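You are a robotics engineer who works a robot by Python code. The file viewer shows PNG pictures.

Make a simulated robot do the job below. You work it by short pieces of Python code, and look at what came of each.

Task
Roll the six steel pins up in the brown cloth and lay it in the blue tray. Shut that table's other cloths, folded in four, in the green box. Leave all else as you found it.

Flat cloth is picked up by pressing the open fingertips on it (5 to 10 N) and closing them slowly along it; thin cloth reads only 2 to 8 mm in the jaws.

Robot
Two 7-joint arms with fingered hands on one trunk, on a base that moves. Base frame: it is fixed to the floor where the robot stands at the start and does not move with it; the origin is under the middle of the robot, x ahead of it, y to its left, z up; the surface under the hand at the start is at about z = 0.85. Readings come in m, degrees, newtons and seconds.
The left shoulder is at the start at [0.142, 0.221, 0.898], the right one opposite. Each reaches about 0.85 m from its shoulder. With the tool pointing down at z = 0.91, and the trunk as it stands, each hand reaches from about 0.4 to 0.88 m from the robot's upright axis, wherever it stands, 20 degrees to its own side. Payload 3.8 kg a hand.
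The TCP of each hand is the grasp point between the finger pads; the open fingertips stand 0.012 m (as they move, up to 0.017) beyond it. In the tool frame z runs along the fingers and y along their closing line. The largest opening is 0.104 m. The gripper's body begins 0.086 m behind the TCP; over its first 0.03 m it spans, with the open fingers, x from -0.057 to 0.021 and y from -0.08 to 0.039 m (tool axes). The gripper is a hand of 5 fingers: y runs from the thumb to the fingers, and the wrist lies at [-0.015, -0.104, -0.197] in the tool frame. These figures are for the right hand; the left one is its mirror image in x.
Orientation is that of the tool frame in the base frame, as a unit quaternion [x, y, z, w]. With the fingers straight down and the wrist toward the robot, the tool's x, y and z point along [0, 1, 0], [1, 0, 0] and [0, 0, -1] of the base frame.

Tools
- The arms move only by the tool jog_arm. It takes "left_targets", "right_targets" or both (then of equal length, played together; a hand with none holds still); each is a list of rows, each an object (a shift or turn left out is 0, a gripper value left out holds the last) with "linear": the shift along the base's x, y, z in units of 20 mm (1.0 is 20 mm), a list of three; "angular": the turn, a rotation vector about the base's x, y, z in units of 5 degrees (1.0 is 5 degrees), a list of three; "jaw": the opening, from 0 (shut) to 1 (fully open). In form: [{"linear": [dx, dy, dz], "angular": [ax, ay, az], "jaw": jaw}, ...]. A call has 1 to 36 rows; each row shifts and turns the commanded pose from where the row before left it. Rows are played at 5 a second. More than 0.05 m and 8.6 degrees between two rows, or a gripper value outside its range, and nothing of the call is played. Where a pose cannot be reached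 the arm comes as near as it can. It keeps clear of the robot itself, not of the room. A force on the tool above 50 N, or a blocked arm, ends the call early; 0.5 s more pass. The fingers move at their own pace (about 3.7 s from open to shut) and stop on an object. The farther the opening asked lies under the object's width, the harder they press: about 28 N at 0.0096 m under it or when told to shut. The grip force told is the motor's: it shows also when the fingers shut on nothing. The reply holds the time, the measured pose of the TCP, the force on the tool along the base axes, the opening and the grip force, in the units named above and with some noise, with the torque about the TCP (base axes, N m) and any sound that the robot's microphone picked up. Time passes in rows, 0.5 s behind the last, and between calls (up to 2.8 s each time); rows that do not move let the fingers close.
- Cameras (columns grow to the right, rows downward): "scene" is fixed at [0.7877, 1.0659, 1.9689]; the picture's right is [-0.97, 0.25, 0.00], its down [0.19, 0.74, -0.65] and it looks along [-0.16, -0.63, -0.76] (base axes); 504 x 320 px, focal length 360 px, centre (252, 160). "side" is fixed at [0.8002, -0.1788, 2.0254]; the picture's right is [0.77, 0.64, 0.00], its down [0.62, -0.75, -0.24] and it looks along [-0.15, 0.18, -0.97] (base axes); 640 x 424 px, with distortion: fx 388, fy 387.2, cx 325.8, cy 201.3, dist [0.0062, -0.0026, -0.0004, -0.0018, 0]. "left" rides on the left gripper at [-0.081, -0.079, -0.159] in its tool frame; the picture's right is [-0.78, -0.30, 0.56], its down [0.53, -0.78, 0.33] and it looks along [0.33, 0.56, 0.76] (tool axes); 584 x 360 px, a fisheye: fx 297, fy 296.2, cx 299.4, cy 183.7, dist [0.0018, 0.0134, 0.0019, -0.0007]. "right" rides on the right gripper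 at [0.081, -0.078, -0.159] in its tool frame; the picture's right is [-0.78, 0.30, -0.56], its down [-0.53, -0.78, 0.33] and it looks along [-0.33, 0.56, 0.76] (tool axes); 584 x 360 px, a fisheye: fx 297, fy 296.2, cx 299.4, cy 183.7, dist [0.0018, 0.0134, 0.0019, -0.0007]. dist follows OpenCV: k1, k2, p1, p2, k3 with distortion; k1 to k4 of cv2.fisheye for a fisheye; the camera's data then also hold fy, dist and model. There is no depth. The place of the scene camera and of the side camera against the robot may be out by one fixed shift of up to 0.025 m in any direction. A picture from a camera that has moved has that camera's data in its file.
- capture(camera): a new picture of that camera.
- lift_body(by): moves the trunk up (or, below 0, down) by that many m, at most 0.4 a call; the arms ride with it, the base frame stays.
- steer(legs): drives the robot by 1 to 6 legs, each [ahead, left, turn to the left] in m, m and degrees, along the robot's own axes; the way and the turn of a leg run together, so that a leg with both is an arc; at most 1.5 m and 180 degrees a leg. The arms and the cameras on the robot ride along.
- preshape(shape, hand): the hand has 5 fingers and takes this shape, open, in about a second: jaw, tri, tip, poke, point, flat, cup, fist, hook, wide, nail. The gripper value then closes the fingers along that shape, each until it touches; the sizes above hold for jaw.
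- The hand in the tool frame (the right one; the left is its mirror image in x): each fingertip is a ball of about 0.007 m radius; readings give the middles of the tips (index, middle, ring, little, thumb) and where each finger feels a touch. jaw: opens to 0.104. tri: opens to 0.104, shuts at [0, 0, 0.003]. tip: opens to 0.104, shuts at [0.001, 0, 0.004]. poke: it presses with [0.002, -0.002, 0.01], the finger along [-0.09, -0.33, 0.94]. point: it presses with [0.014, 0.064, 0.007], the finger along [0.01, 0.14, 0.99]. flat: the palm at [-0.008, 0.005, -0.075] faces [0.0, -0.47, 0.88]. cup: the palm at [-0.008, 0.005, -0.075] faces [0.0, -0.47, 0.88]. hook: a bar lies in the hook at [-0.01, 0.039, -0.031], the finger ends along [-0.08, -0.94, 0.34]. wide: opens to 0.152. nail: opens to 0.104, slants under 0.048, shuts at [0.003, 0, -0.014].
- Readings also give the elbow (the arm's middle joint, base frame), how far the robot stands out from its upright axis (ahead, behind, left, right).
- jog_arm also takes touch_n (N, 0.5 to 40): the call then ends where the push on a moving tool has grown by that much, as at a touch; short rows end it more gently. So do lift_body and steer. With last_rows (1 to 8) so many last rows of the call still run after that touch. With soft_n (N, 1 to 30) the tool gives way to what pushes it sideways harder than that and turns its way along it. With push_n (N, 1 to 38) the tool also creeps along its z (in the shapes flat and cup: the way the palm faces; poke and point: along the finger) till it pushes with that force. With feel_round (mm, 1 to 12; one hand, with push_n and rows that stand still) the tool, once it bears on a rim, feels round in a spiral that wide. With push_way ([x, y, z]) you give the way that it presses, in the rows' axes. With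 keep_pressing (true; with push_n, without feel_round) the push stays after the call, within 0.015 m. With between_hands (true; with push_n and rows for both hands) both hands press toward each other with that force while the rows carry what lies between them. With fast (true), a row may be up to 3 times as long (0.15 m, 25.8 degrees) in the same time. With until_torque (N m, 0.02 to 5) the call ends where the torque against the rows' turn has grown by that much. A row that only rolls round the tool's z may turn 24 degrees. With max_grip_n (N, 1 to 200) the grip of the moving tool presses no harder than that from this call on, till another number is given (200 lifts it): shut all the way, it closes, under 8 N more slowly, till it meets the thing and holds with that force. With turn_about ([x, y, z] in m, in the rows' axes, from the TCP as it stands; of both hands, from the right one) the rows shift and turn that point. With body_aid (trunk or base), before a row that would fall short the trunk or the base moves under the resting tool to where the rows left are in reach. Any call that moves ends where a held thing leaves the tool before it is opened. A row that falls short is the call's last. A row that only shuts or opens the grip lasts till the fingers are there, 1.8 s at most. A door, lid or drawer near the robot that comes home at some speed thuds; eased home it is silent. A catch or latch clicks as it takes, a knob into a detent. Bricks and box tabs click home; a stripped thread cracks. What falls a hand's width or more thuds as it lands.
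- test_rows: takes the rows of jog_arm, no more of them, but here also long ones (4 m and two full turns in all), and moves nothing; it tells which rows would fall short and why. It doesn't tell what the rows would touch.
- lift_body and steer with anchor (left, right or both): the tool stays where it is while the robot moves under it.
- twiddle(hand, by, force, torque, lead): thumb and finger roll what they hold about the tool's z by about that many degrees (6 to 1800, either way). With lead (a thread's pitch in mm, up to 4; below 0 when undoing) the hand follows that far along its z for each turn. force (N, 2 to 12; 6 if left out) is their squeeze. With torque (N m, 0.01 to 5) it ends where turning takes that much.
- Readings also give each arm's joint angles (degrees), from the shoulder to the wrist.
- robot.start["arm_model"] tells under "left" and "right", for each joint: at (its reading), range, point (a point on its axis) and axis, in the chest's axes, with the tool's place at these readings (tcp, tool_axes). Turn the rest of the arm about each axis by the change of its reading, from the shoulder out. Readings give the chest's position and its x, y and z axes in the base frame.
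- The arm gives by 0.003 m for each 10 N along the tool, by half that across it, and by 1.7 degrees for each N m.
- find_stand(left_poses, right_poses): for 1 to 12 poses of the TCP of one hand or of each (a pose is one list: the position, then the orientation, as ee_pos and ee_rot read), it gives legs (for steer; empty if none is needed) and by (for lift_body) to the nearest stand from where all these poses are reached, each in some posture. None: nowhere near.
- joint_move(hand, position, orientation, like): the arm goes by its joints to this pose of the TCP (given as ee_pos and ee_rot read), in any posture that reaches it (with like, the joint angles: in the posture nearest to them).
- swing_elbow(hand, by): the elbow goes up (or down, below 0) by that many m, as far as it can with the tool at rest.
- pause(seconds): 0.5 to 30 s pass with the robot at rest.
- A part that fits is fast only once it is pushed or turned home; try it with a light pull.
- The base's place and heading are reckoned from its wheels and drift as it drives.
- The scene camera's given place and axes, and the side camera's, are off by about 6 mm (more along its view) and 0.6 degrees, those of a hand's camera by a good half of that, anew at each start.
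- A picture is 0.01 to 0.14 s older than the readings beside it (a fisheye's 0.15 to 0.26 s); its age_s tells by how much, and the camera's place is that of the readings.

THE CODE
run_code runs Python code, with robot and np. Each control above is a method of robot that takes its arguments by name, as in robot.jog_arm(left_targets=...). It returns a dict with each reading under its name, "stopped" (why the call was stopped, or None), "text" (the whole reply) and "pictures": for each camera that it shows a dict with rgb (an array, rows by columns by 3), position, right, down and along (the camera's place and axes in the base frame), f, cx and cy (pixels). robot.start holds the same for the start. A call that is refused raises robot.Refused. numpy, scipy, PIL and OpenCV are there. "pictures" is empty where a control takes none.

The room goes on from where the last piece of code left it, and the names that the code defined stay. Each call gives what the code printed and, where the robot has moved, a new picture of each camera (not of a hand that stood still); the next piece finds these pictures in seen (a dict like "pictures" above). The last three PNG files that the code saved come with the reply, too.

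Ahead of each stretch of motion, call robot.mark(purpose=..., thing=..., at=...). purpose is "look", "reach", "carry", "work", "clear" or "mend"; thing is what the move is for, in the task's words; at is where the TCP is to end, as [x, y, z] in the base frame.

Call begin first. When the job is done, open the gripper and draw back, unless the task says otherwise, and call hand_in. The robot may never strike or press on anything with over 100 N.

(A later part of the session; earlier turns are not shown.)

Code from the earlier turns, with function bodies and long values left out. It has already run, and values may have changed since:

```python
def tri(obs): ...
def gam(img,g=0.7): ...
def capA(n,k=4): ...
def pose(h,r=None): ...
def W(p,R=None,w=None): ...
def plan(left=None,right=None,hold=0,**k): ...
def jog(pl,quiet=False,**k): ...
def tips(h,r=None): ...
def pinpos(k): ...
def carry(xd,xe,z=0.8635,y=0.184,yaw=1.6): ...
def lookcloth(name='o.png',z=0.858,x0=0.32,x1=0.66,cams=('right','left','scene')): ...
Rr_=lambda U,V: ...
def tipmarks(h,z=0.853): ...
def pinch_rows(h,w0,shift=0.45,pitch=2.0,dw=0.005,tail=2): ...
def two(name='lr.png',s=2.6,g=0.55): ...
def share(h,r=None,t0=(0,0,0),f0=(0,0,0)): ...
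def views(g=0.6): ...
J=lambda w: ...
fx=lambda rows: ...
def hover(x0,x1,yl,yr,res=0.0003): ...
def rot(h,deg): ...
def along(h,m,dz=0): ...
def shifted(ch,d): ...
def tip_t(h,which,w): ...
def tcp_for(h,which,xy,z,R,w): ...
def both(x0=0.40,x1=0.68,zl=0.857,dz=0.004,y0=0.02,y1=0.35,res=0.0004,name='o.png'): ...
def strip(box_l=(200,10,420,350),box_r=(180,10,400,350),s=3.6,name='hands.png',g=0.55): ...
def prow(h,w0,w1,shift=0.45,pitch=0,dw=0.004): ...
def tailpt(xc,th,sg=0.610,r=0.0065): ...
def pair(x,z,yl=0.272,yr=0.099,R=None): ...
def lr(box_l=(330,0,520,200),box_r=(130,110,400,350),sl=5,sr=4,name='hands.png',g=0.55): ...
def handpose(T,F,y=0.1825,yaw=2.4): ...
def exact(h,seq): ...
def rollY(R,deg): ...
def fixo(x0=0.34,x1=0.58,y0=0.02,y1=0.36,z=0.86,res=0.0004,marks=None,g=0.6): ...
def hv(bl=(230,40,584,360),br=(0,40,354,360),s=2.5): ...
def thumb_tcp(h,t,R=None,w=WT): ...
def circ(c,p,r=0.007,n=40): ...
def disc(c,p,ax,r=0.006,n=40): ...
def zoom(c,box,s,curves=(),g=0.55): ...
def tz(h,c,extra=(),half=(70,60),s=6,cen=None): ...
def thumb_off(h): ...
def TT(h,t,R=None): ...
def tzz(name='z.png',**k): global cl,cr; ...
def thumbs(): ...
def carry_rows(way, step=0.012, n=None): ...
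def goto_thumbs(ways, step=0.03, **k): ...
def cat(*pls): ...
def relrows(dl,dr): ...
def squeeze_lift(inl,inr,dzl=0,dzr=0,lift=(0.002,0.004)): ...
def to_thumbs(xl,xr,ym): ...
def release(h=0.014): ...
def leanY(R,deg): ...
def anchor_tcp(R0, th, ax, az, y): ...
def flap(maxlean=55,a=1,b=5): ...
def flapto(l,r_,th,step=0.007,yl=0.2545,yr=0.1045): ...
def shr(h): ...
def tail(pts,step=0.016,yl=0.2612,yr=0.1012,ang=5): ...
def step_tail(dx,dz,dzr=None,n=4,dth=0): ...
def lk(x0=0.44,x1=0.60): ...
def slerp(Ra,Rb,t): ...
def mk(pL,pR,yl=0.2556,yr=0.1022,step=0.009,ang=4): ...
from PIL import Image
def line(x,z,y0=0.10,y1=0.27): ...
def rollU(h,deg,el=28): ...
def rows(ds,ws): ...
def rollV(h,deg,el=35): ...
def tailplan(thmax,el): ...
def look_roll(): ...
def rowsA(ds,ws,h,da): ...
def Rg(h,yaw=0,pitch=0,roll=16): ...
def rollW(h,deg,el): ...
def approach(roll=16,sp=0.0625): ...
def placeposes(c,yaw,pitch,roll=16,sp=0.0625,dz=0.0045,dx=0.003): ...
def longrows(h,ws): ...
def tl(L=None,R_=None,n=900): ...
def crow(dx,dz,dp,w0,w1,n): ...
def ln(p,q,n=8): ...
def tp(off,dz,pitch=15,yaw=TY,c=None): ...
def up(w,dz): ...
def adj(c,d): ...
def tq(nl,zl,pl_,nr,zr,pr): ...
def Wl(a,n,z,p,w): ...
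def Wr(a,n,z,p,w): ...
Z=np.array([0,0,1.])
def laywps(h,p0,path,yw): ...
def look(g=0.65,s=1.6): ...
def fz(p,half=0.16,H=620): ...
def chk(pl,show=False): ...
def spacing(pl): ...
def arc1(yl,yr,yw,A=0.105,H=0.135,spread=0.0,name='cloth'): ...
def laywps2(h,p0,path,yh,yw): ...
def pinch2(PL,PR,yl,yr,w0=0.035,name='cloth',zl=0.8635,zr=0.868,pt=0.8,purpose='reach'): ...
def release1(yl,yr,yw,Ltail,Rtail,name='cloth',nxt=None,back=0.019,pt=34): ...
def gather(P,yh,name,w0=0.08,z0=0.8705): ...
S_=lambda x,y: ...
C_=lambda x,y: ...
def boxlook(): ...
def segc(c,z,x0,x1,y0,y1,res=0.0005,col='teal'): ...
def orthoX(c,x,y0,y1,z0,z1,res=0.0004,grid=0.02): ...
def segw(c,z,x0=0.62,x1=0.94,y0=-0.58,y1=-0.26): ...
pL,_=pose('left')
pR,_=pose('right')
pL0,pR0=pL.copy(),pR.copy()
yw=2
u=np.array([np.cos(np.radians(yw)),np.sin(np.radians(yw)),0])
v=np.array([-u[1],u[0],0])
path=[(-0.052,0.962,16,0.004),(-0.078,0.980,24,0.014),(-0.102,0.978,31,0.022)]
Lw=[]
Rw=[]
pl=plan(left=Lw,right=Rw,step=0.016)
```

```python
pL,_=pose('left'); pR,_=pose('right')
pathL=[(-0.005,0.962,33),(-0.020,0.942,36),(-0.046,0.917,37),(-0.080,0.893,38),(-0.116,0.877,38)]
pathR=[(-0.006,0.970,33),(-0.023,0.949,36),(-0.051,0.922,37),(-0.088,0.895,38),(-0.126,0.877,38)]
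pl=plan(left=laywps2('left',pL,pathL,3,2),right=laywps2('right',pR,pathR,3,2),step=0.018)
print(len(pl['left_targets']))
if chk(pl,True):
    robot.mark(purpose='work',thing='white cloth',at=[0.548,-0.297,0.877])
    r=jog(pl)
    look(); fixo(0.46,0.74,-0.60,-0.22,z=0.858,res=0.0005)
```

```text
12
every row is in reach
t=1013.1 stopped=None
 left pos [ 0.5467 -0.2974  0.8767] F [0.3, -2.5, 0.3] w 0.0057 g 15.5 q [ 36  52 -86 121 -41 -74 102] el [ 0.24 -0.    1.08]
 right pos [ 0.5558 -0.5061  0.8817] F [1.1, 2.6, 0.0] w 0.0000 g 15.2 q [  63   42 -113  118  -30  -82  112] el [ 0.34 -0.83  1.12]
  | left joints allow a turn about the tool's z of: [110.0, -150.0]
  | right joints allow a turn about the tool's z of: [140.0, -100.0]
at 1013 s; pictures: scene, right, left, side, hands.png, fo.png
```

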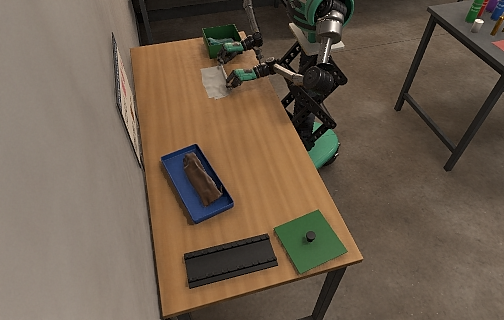

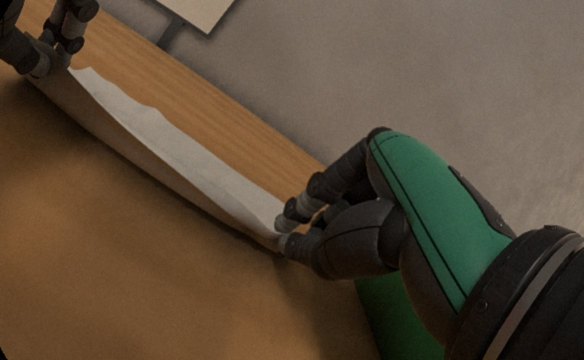

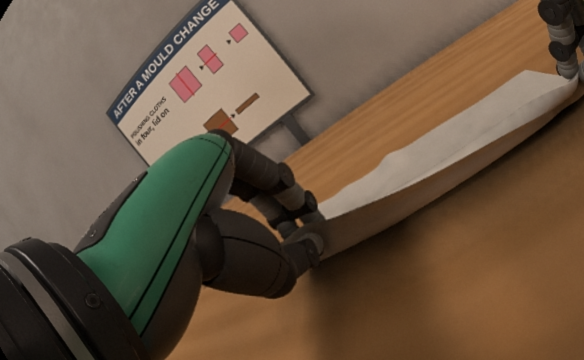

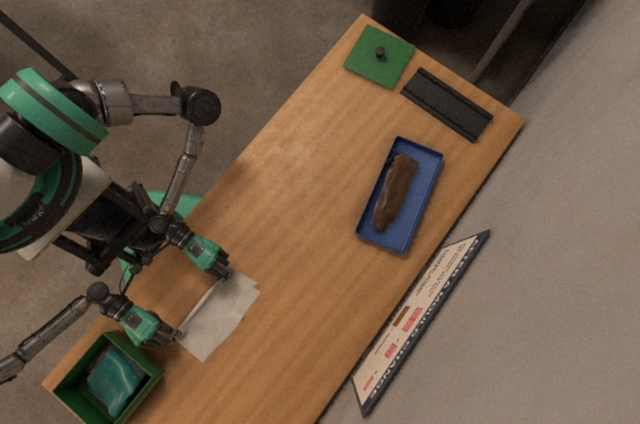

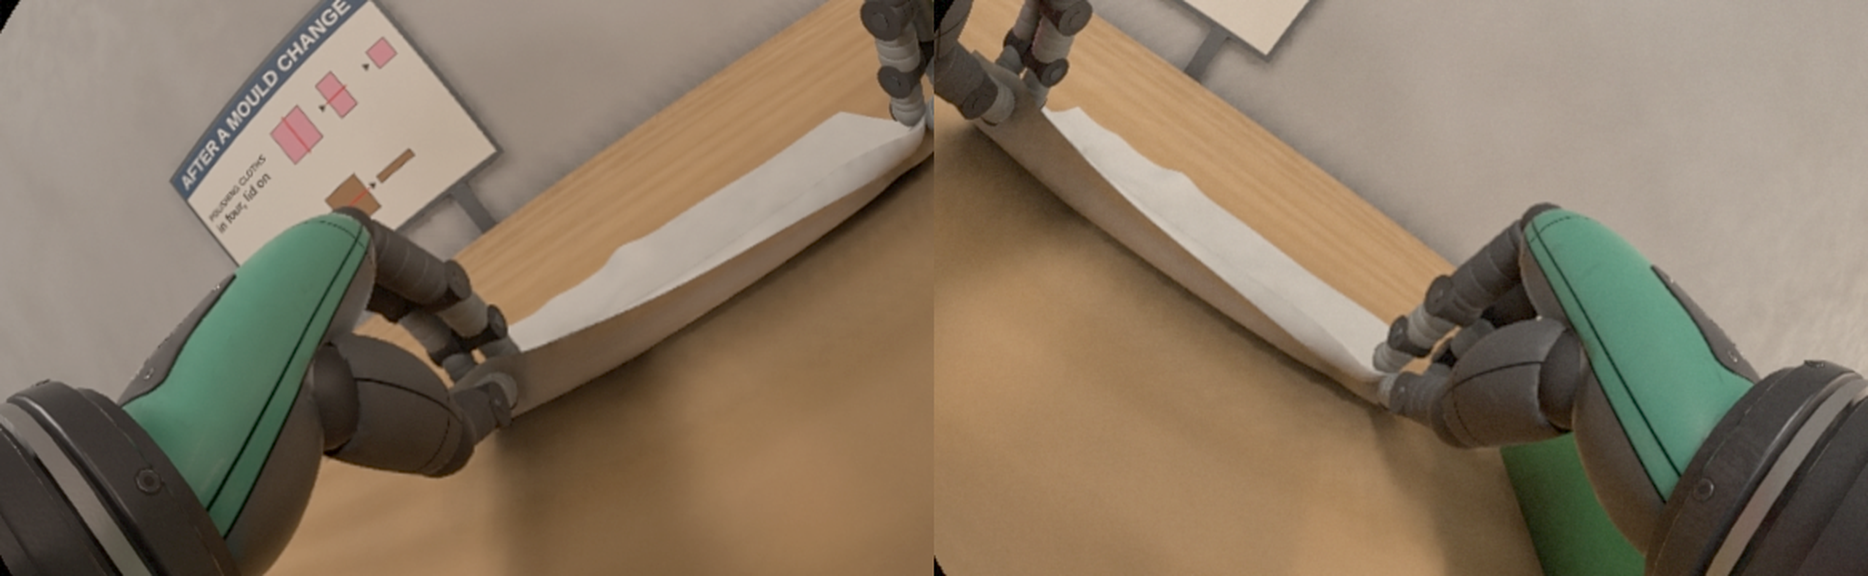

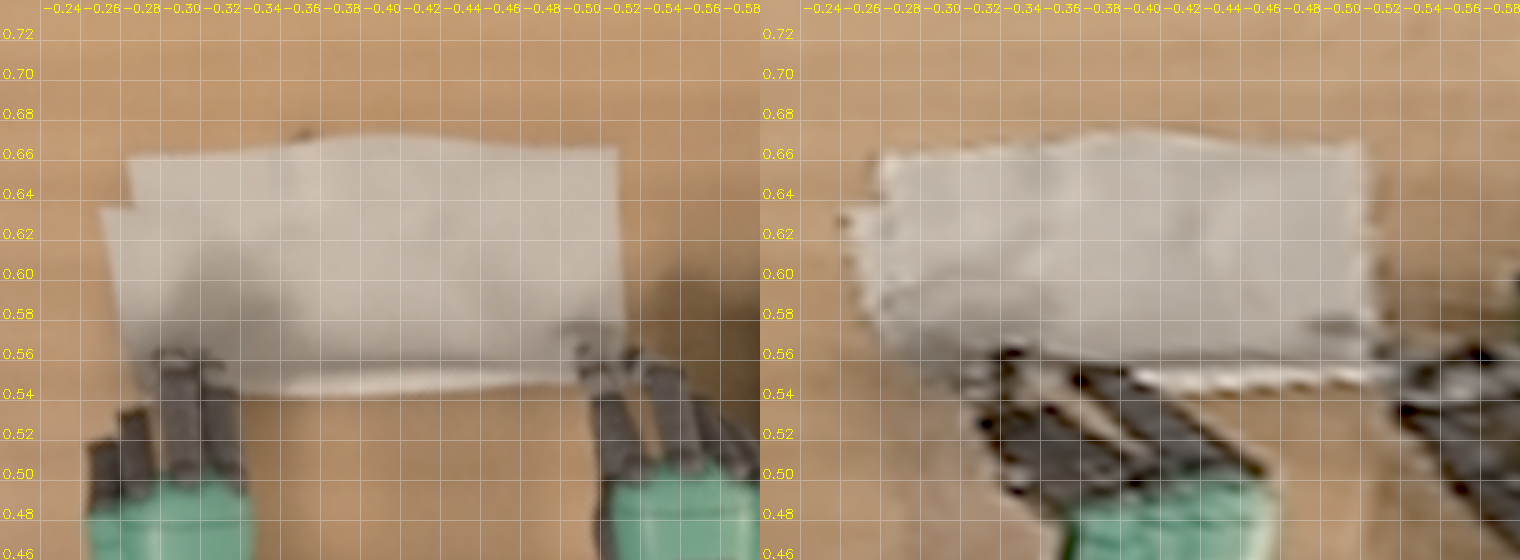

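```python
pL,_=pose('left'); pR,_=pose('right')
Lw=[W(pL-u*0.032,Rg('left',3,35,0),0.03),W(pL-u*0.032+Z*0.030+v*0.006,Rg('left',2,22,0),0.035),W([0.545,-0.235,0.945],Rg('left',-6,8,0),0.035),W([0.58,-0.16,0.965],Rg('left',-12,2,0),0.035)]
Rw=[W(pR-u*0.030,Rg('right',3,35,0),0.03),W(pR-u*0.028+Z*0.030,Rg('right',5,22,0),0.035),
    W([0.56,-0.465,0.95],Rg('right',35,10,0),0.06),W([0.596,-0.405,0.925],Rg('right',81,2,0),0.08),W([0.600,-0.397,0.905],Rg('right',91,1,0),0.08)]
pl=plan(left=Lw,right=Rw,step=0.025)
print(len(pl['left_targets'])); print(spacing(pl))
if chk(pl,True):
    robot.mark(purpose='clear',thing='white cloth',at=list(pR-u*0.028+Z*0.03))
    op=[{'jaw':0.03/0.104}]
    jog(dict(left_targets=op,right_targets=op),quiet=True)
    robot.mark(purpose='reach',thing='white cloth',at=[0.60,-0.397,0.87])
    r=jog(pl)
    look(); fixo(0.46,0.74,-0.60,-0.22,z=0.858,res=0.0005); both(0.50,0.72,0.854,0.004,-0.56,-0.24,0.0004)
```

```text
17
[0.209 0.209 0.21  0.212 0.209 0.203 0.2   0.201 0.205 0.208 0.211 0.214 0.219 0.225 0.233 0.241 0.245]
every row is in reach
t=1018.3 stopped=None
 left pos [ 0.5808 -0.1589  0.9648] F [0.6, -0.3, 0.1] w 0.0349 g 0.0 q [ 58  78 -69 119  54 -50  39] el [0.21 0.07 1.21]
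 right pos [ 0.6001 -0.397   0.9045] F [0.6, 0.0, 0.3] w 0.0783 g 0.1 q [  85   23 -104   76  119  -44  -54] el [ 0.41 -0.74  1.2 ]
  | left joints allow a turn about the tool's z of: [190.0, -140.0]
  | right joints allow a turn about the tool's z of: [20.0, -60.0]
at 1018 s; pictures: scene, right, left, side, hands.png, fo.png, o.png
```

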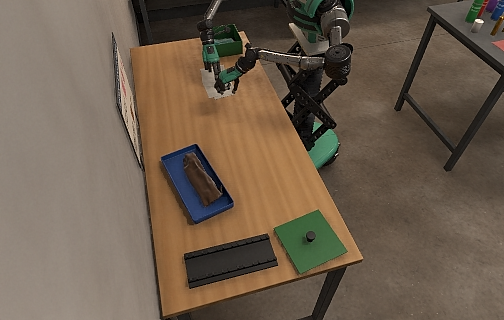

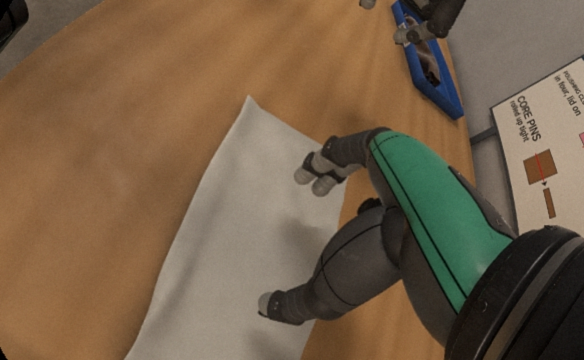

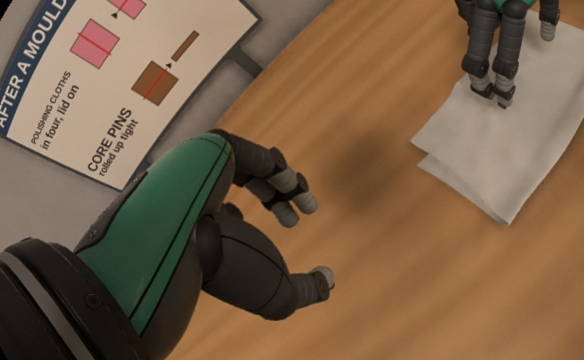

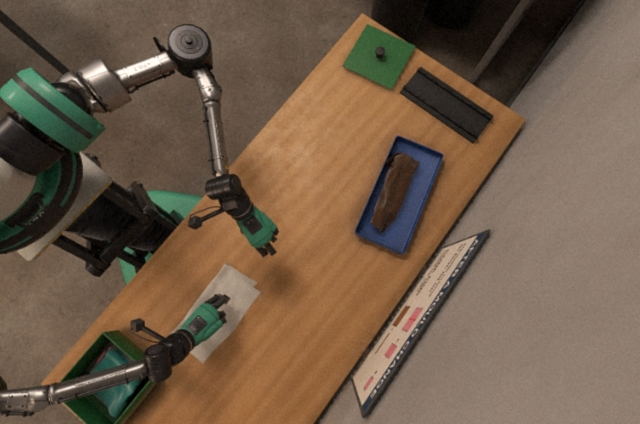

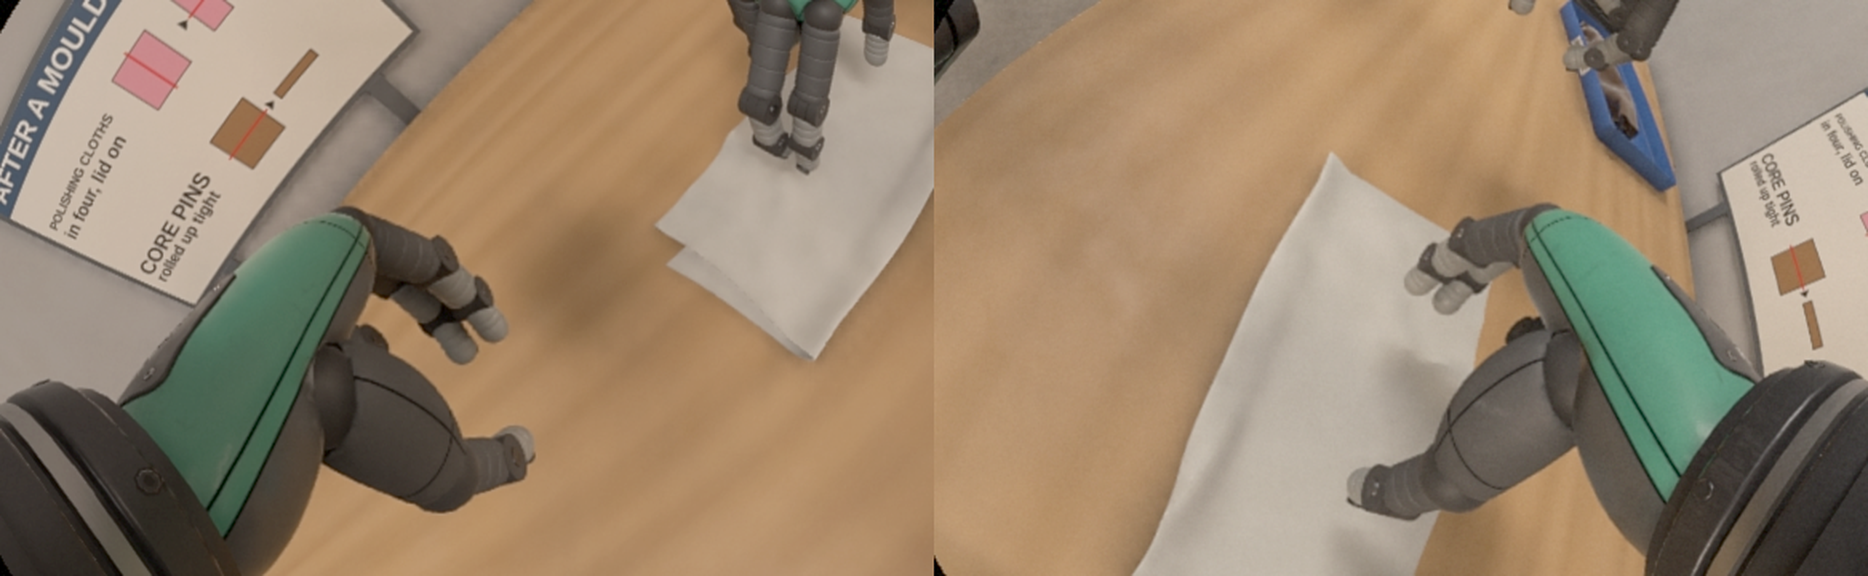

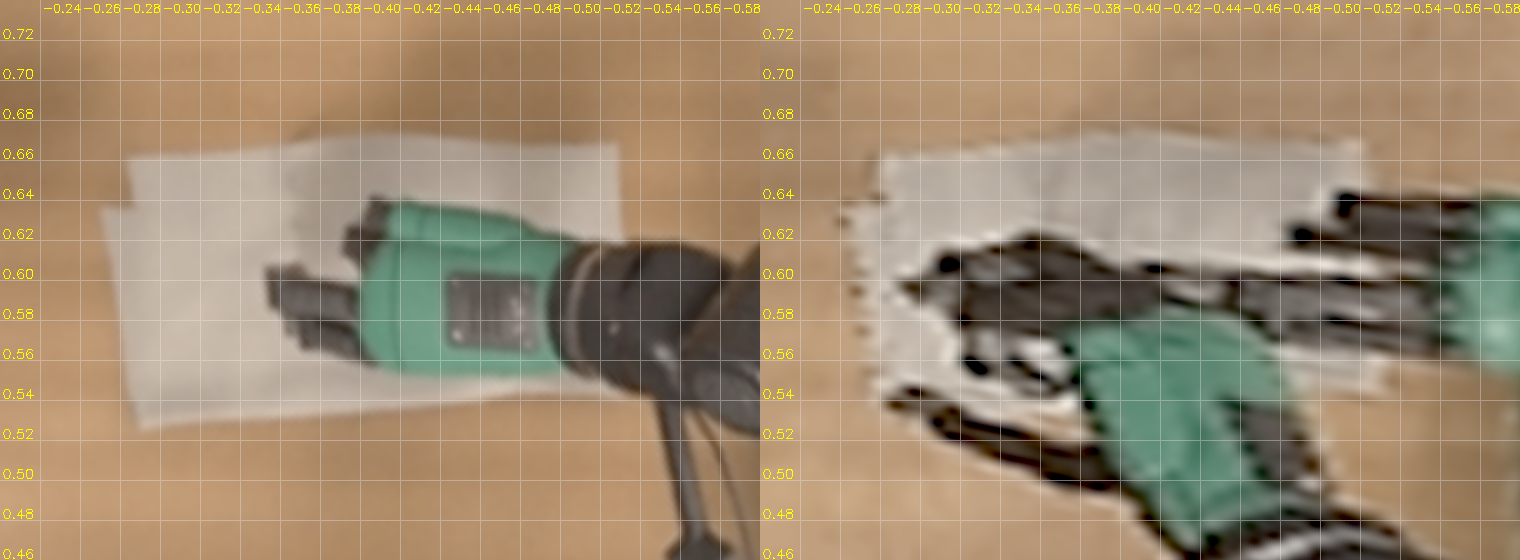

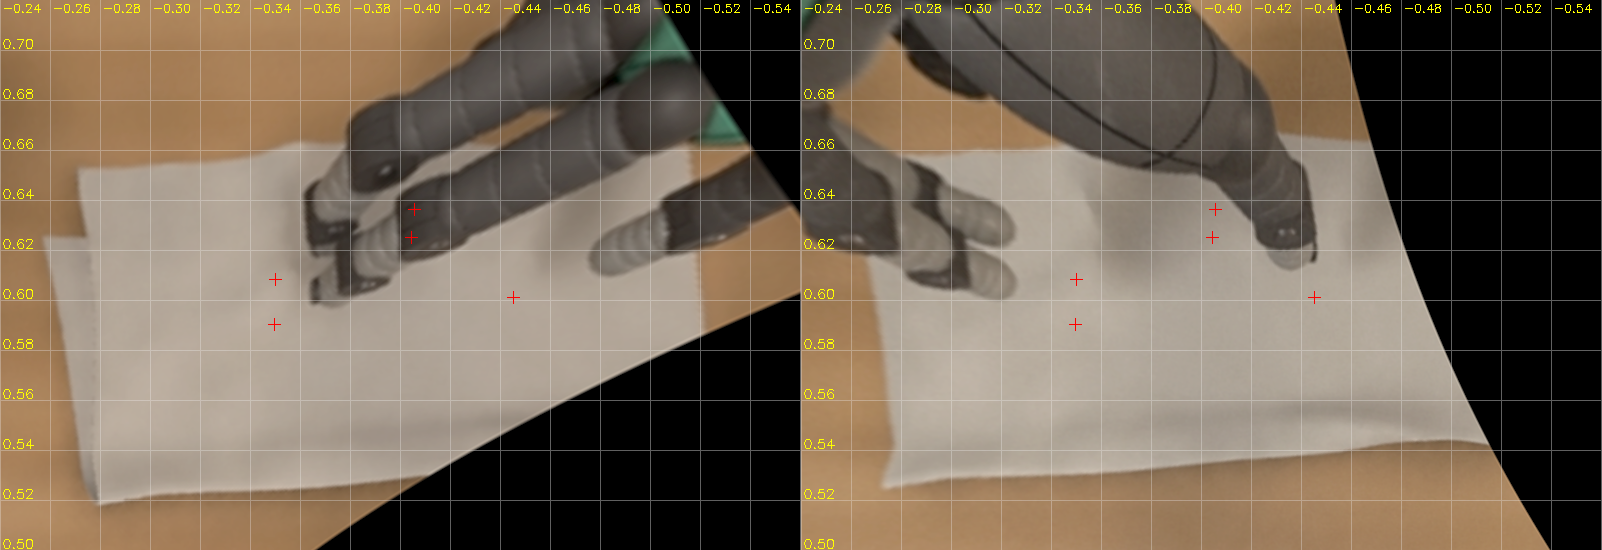

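```python
r=gather((0.592,-0.3965),93,'white cloth')
print(tips('right'))
look(); fixo(0.46,0.74,-0.60,-0.22,z=0.858,res=0.0005)
```

```text
t=1020.6 stopped=None
 left pos [ 0.5798 -0.159   0.9647] F [0.6, -0.4, -0.1] w 0.0349 g 0.0 q [ 58  78 -69 119  54 -50  39] el [0.21 0.07 1.21]
 right pos [ 0.5923 -0.3954  0.8657] F [-0.7, -0.5, 9.7] w 0.0811 g 0.1 q [  80   22 -103   73  117  -43  -58] el [ 0.41 -0.74  1.18]
  | left_mean force: [0.51, -0.45, 0.21]
  | right_mean force: [-0.07, -0.36, 4.8]
  | right joints allow a turn about the tool's z of: [20.0, -50.0]
t=1026.7 stopped=None
 left pos [ 0.58   -0.1589  0.9648] F [0.4, -0.4, 0.0] w 0.0349 g 0.0 q [ 58  78 -69 119  54 -50  39] el [0.21 0.07 1.21]
 right pos [ 0.5922 -0.3945  0.865 ] F [0.5, 1.7, 8.0] w 0.0193 g 2.7 q [  80   22 -103   73  117  -43  -58] el [ 0.41 -0.73  1.18]
  | left_mean force: [0.43, -0.46, 0.15]
  | right_mean force: [0.52, 0.73, 8.38]
  | right joints allow a turn about the tool's z of: [20.0, -50.0]
t=1028.0 stopped=None
 left pos [ 0.5802 -0.159   0.9648] F [0.5, -0.5, 0.1] w 0.0349 g 0.0 q [ 58  78 -69 119  54 -50  39] el [0.21 0.07 1.21]
 right pos [ 0.5924 -0.3953  0.8654] F [0.7, 1.2, 5.8] w 0.0106 g 15.0 q [  80   22 -103   73  117  -43  -58] el [ 0.41 -0.74  1.18]
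  | left_mean force: [0.52, -0.39, 0.18]
  | right_mean force: [0.52, 1.37, 5.13]
  | right joints allow a turn about the tool's z of: [20.0, -50.0]
[[ 0.585  -0.385   0.8633]
 [ 0.6005 -0.3838  0.8635]
 [ 0.6167 -0.4     0.9303]
 [ 0.629  -0.3998  0.9347]
 [ 0.5914 -0.4007  0.8645]]
at 1028 s; pictures: scene, right, side, hands.png, fo.png
```

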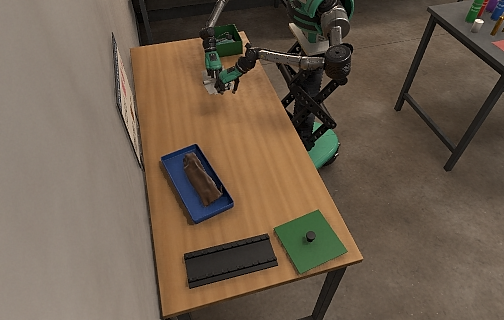

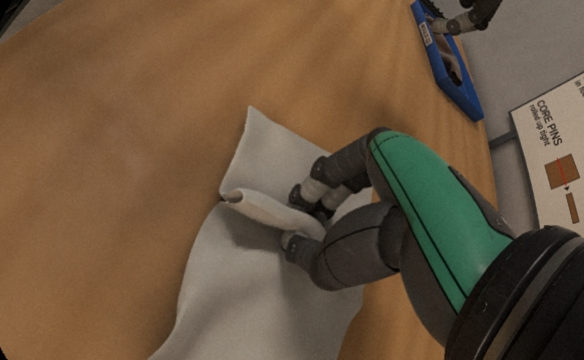

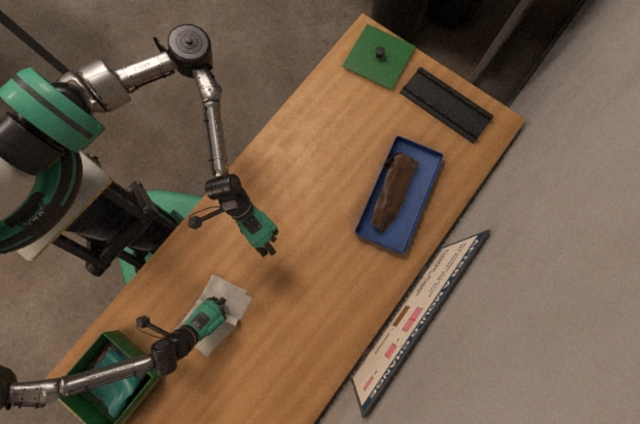

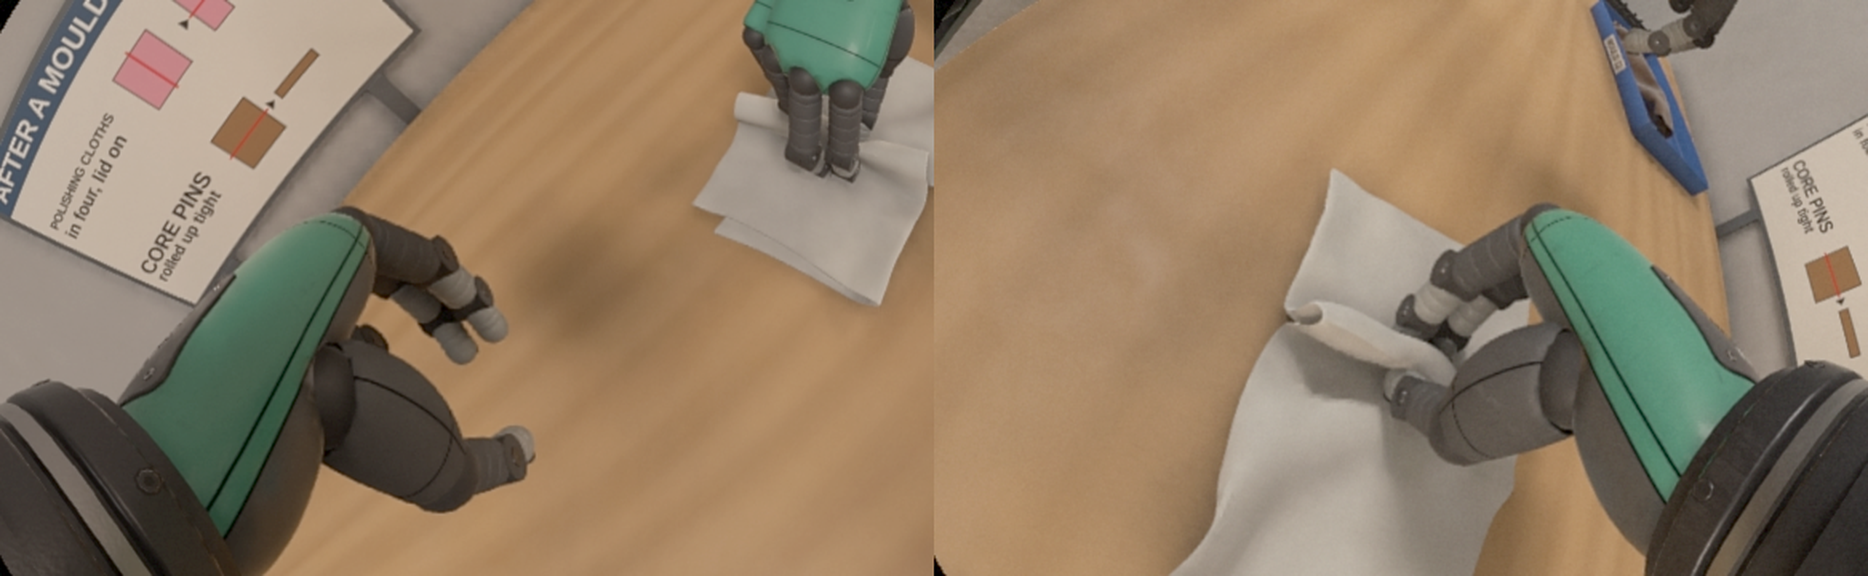

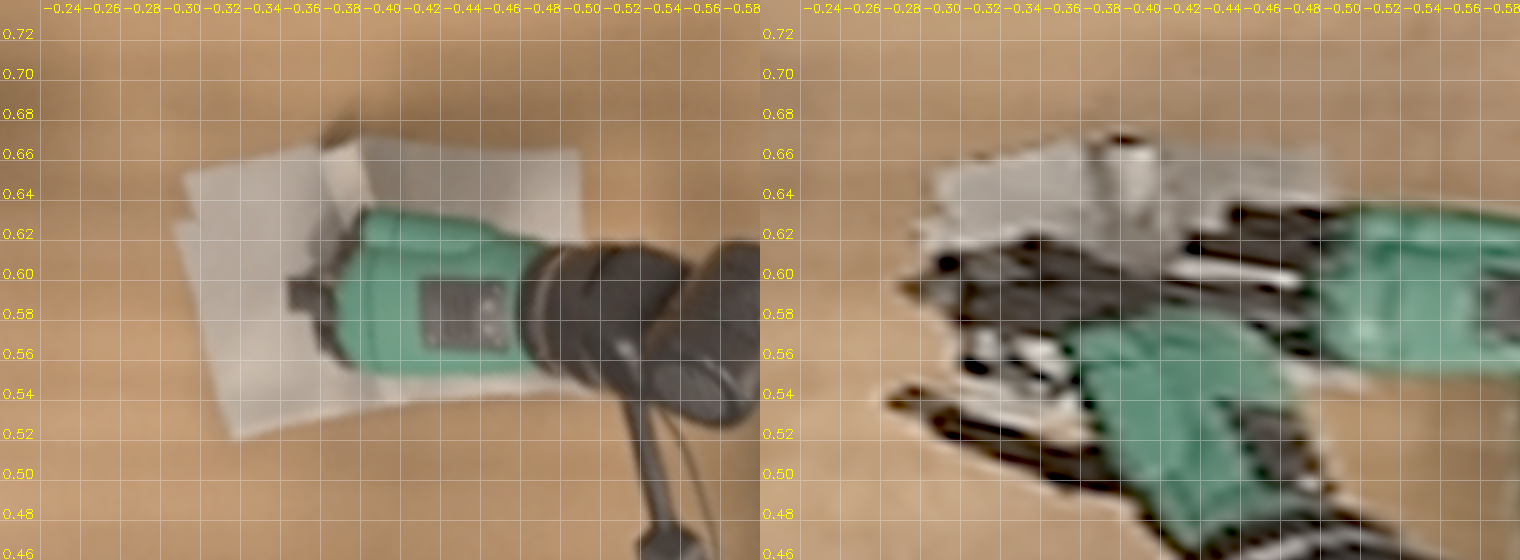

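```python
pR,_=pose('right')
Rw=[W(pR+Z*0.015,Rg('right',93,0.5,0)),W([pR[0],pR[1]-0.002,0.93],Rg('right',92,0,0)),W([0.588,-0.402,1.0],Rg('right',88,0,0)),W([0.57,-0.46,1.068],Rg('right',66,-1,0)),W([0.525,-0.595,1.088],Rg('right',28,-5,0)),W([0.495,-0.691,1.08],Rg('right',2.5,-10,0))]
pl=plan(right=Rw,step=0.026,ang=6.5)
print(len(pl['right_targets']))
if chk(pl,True):
    robot.mark(purpose='carry',thing='white cloth',at=[0.545,-0.691,0.935])
    r=jog(pl)
    cs,cc,cr=boxlook()
```

```text
21
every row is in reach
t=1032.6 stopped=None
 left pos [ 0.5808 -0.1592  0.9648] F [0.4, -0.5, 1.0] w 0.0349 g 0.1 q [ 59  78 -69 119  54 -50  39] el [0.21 0.07 1.21]
 right pos [ 0.4944 -0.692   1.0761] F [0.5, 0.3, -0.2] w 0.0079 g 14.9 q [ 131   83 -121  134   78  -74   49] el [ 0.2  -0.94  1.27]
  | right joints allow a turn about the tool's z of: [140.0, -210.0]
at 1033 s; pictures: scene, right, side, a.png
```

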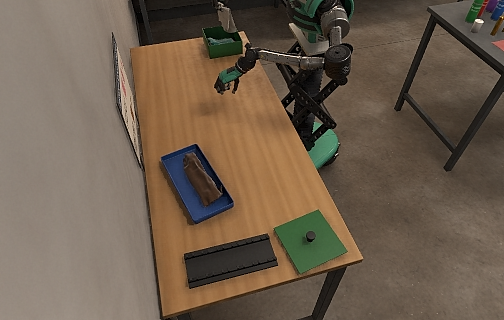

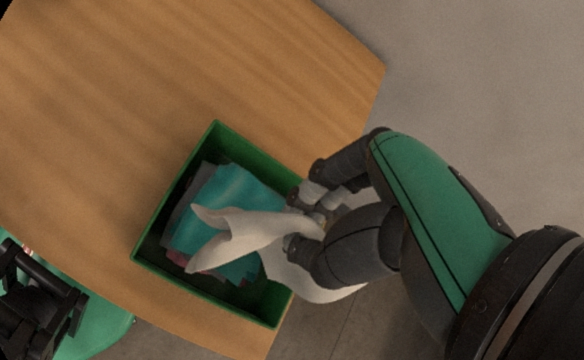

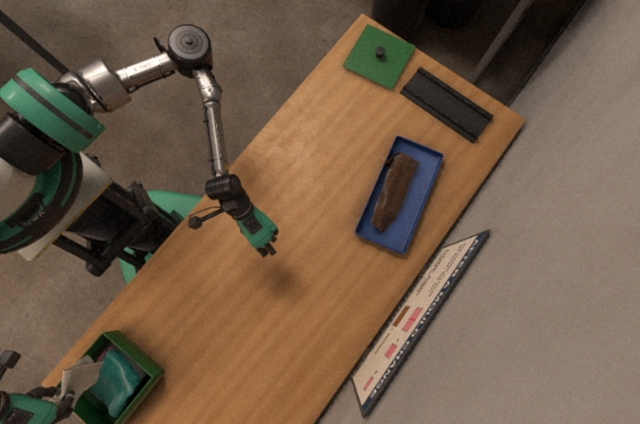

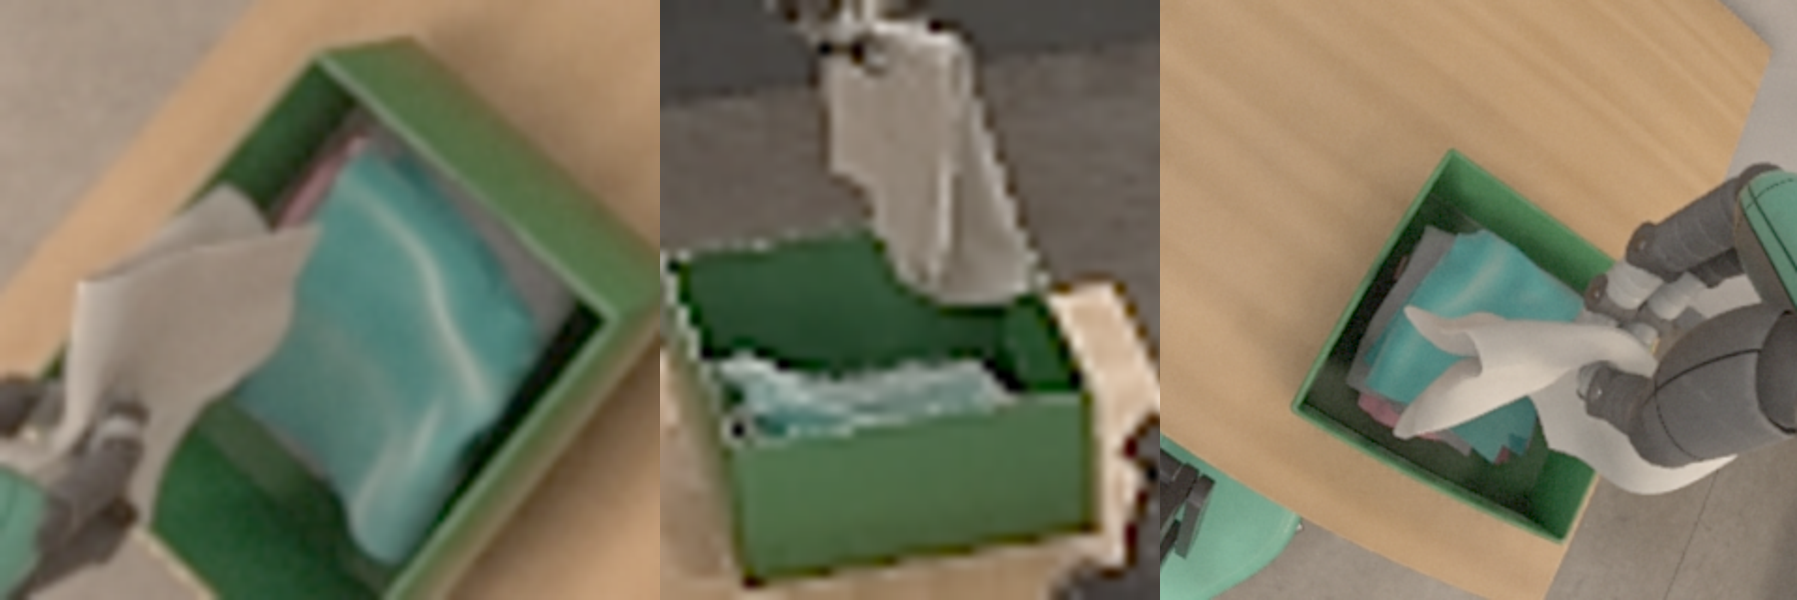

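```python
print('near',tri([(cr,(188,272)),(cs,(88,354.8)),(cc,(236.7,30.2))]))
print('far',tri([(cr,(191.7,204.3)),(cs,(103.3,361.7)),(cc,(227.5,31.6))]))
print('farR',tri([(cs,(73.3,412.3)),(cc,(218.2,20.8))]))
print('tealNL',tri([(cr,(60+(1367-1160)/1.875,40+385/1.875)),(cs,(50+340/6,324+175/6))]))
print('tealFL',tri([(cr,(60+(1458-1160)/1.875,40+235/1.875)),(cs,(50+538/6,324+325/6))]))
print('tealFRtop',tri([(cc,(195+(730-580)/10.909,5+357/10.909)),(cs,(50+385/6,324+555/6))]))
Image.fromarray(gam(np.hstack([zoom(capA('side',12),(40,330,140,424),9),zoom(capA('right',4),(140,150,380,340),846/190)[:846]]))).save('a.png')
```

```text
near (array([ 0.4412, -0.6641,  0.9625]), [array([ 1.7, -1.5]), array([-1.3, -1.1]), array([-0.3,  0.3])])
far (array([ 0.4933, -0.636 ,  0.981 ]), [array([4.4, 1.8]), array([ 2.1, -1.9]), array([ 0.1, -0.4])])
farR (array([ 0.519 , -0.7711,  0.9707]), [array([-0.1, -0. ]), array([-0.,  0.])])
tealNL (array([ 0.4592, -0.6451,  0.9188]), [array([ 7.2, -1.9]), array([ 0.1, -3.3])])
tealFL (array([ 0.5694, -0.6418,  0.901 ]), [array([ 4.1, -0. ]), array([ 0.6, -2.1])])
tealFRtop (array([ 0.5821, -0.7614,  0.883 ]), [array([-0.4,  0.2]), array([-0.7, -0.6])])
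at 1034 s; pictures: a.png
```

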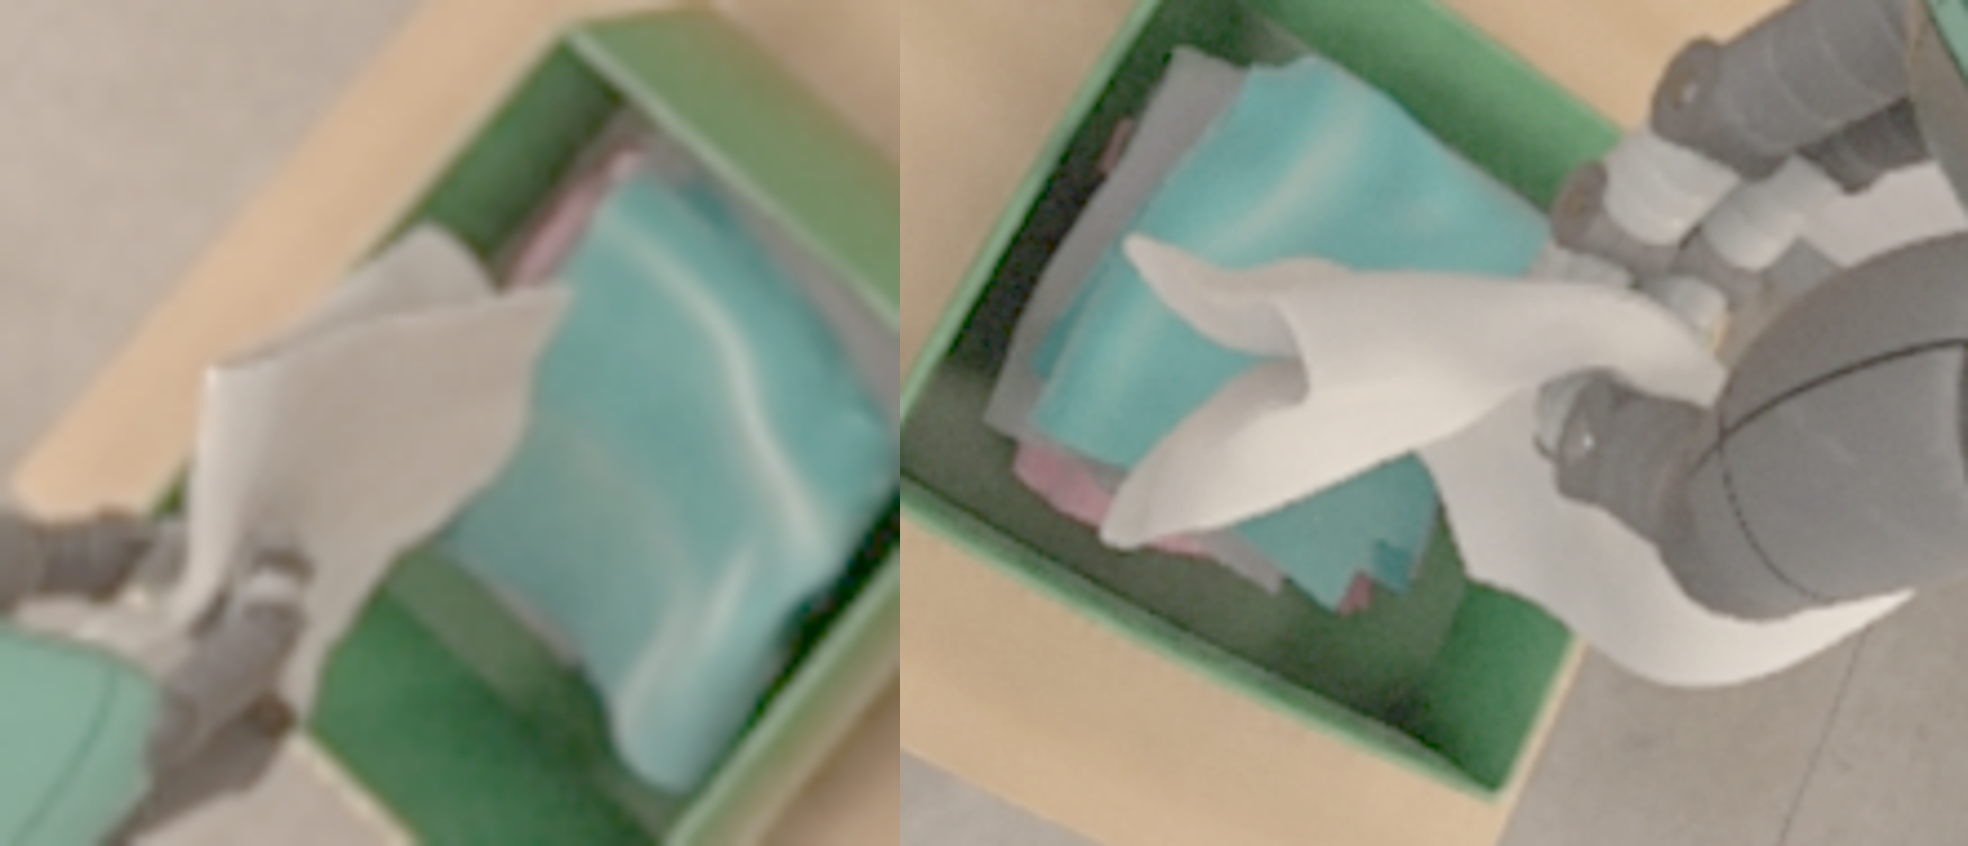

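```python
yb=-0.689
Rw=[W([0.497,yb-0.001,1.05],Rg('right',2.5,-14,0)),W([0.488,yb,1.027],Rg('right',2.5,-21,0)),W([0.454,yb,1.004],Rg('right',2.5,-31,0))]
pl=plan(right=Rw,step=0.014,ang=5)
print(len(pl['right_targets']))
if chk(pl,True):
    r=jog(pl)
    cs,cc,cr=boxlook()
```

```text
9
every row is in reach
t=1035.8 stopped=None
 left pos [ 0.5809 -0.1592  0.9646] F [0.6, -0.3, 0.9] w 0.0349 g 0.1 q [ 59  78 -69 119  54 -50  39] el [0.21 0.07 1.21]
 right pos [ 0.4545 -0.6898  1.0039] F [0.7, 0.2, 0.2] w 0.0078 g 15.3 q [ 121   75 -124  126   87  -77   48] el [ 0.23 -0.93  1.28]
  | right joints allow a turn about the tool's z of: [140.0, -190.0]
at 1036 s; pictures: scene, right, side, a.png
```

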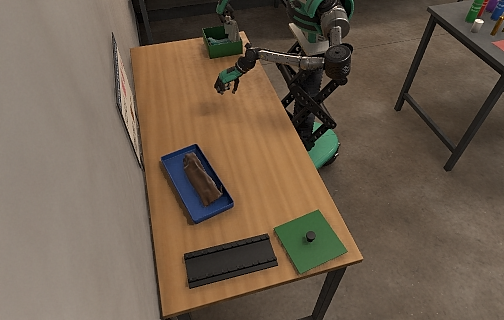

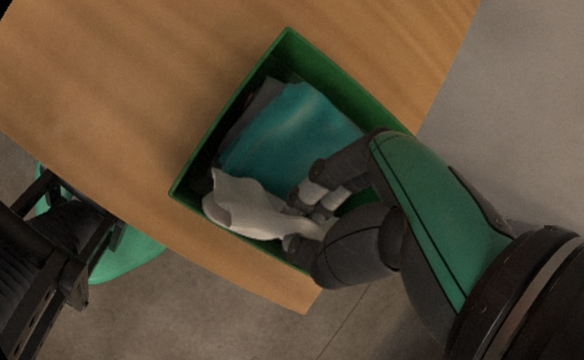

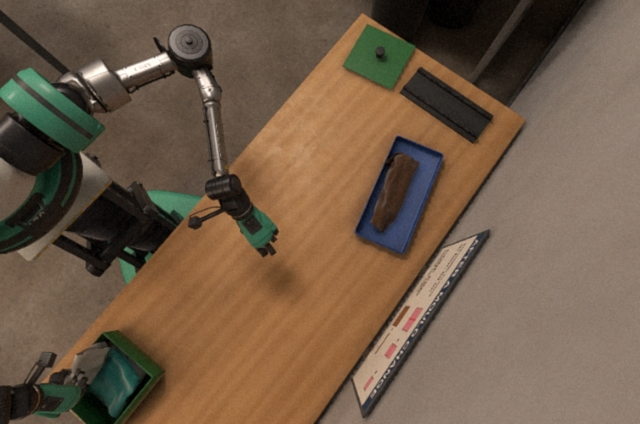

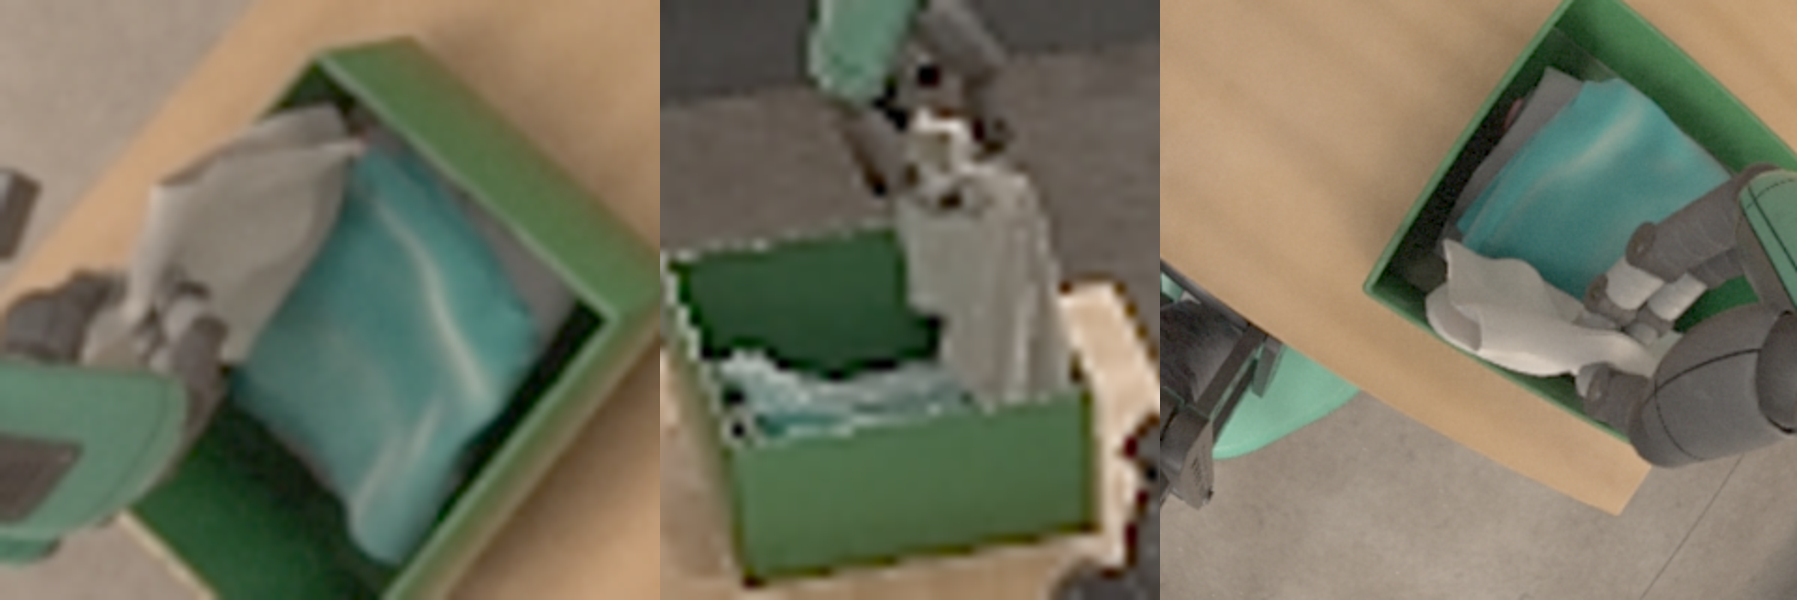

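```python
Rw=[W([0.466,yb,0.991],Rg('right',2.5,-31,0)),W([0.495,yb,0.973],Rg('right',2.5,-28,0)),W([0.525,yb,0.952],Rg('right',2.5,-23,0)),W([0.547,yb,0.932],Rg('right',2.5,-17,0))]
pl=plan(right=Rw,step=0.014,ang=5)
print(len(pl['right_targets']))
if chk(pl,True):
    r=jog(pl)
    cs,cc,cr=boxlook()
```

```text
10
every row is in reach
t=1039.0 stopped=None
 left pos [ 0.581  -0.1591  0.9648] F [0.2, -0.2, 0.3] w 0.0349 g 0.1 q [ 59  78 -69 119  54 -50  39] el [0.21 0.07 1.21]
 right pos [ 0.5469 -0.6878  0.9322] F [0.5, 0.4, 0.1] w 0.0078 g 14.5 q [ 107   67 -122  115   70  -57   52] el [ 0.28 -0.91  1.26]
  | right joints allow a turn about the tool's z of: [150.0, -190.0]
at 1039 s; pictures: scene, right, side, a.png
```

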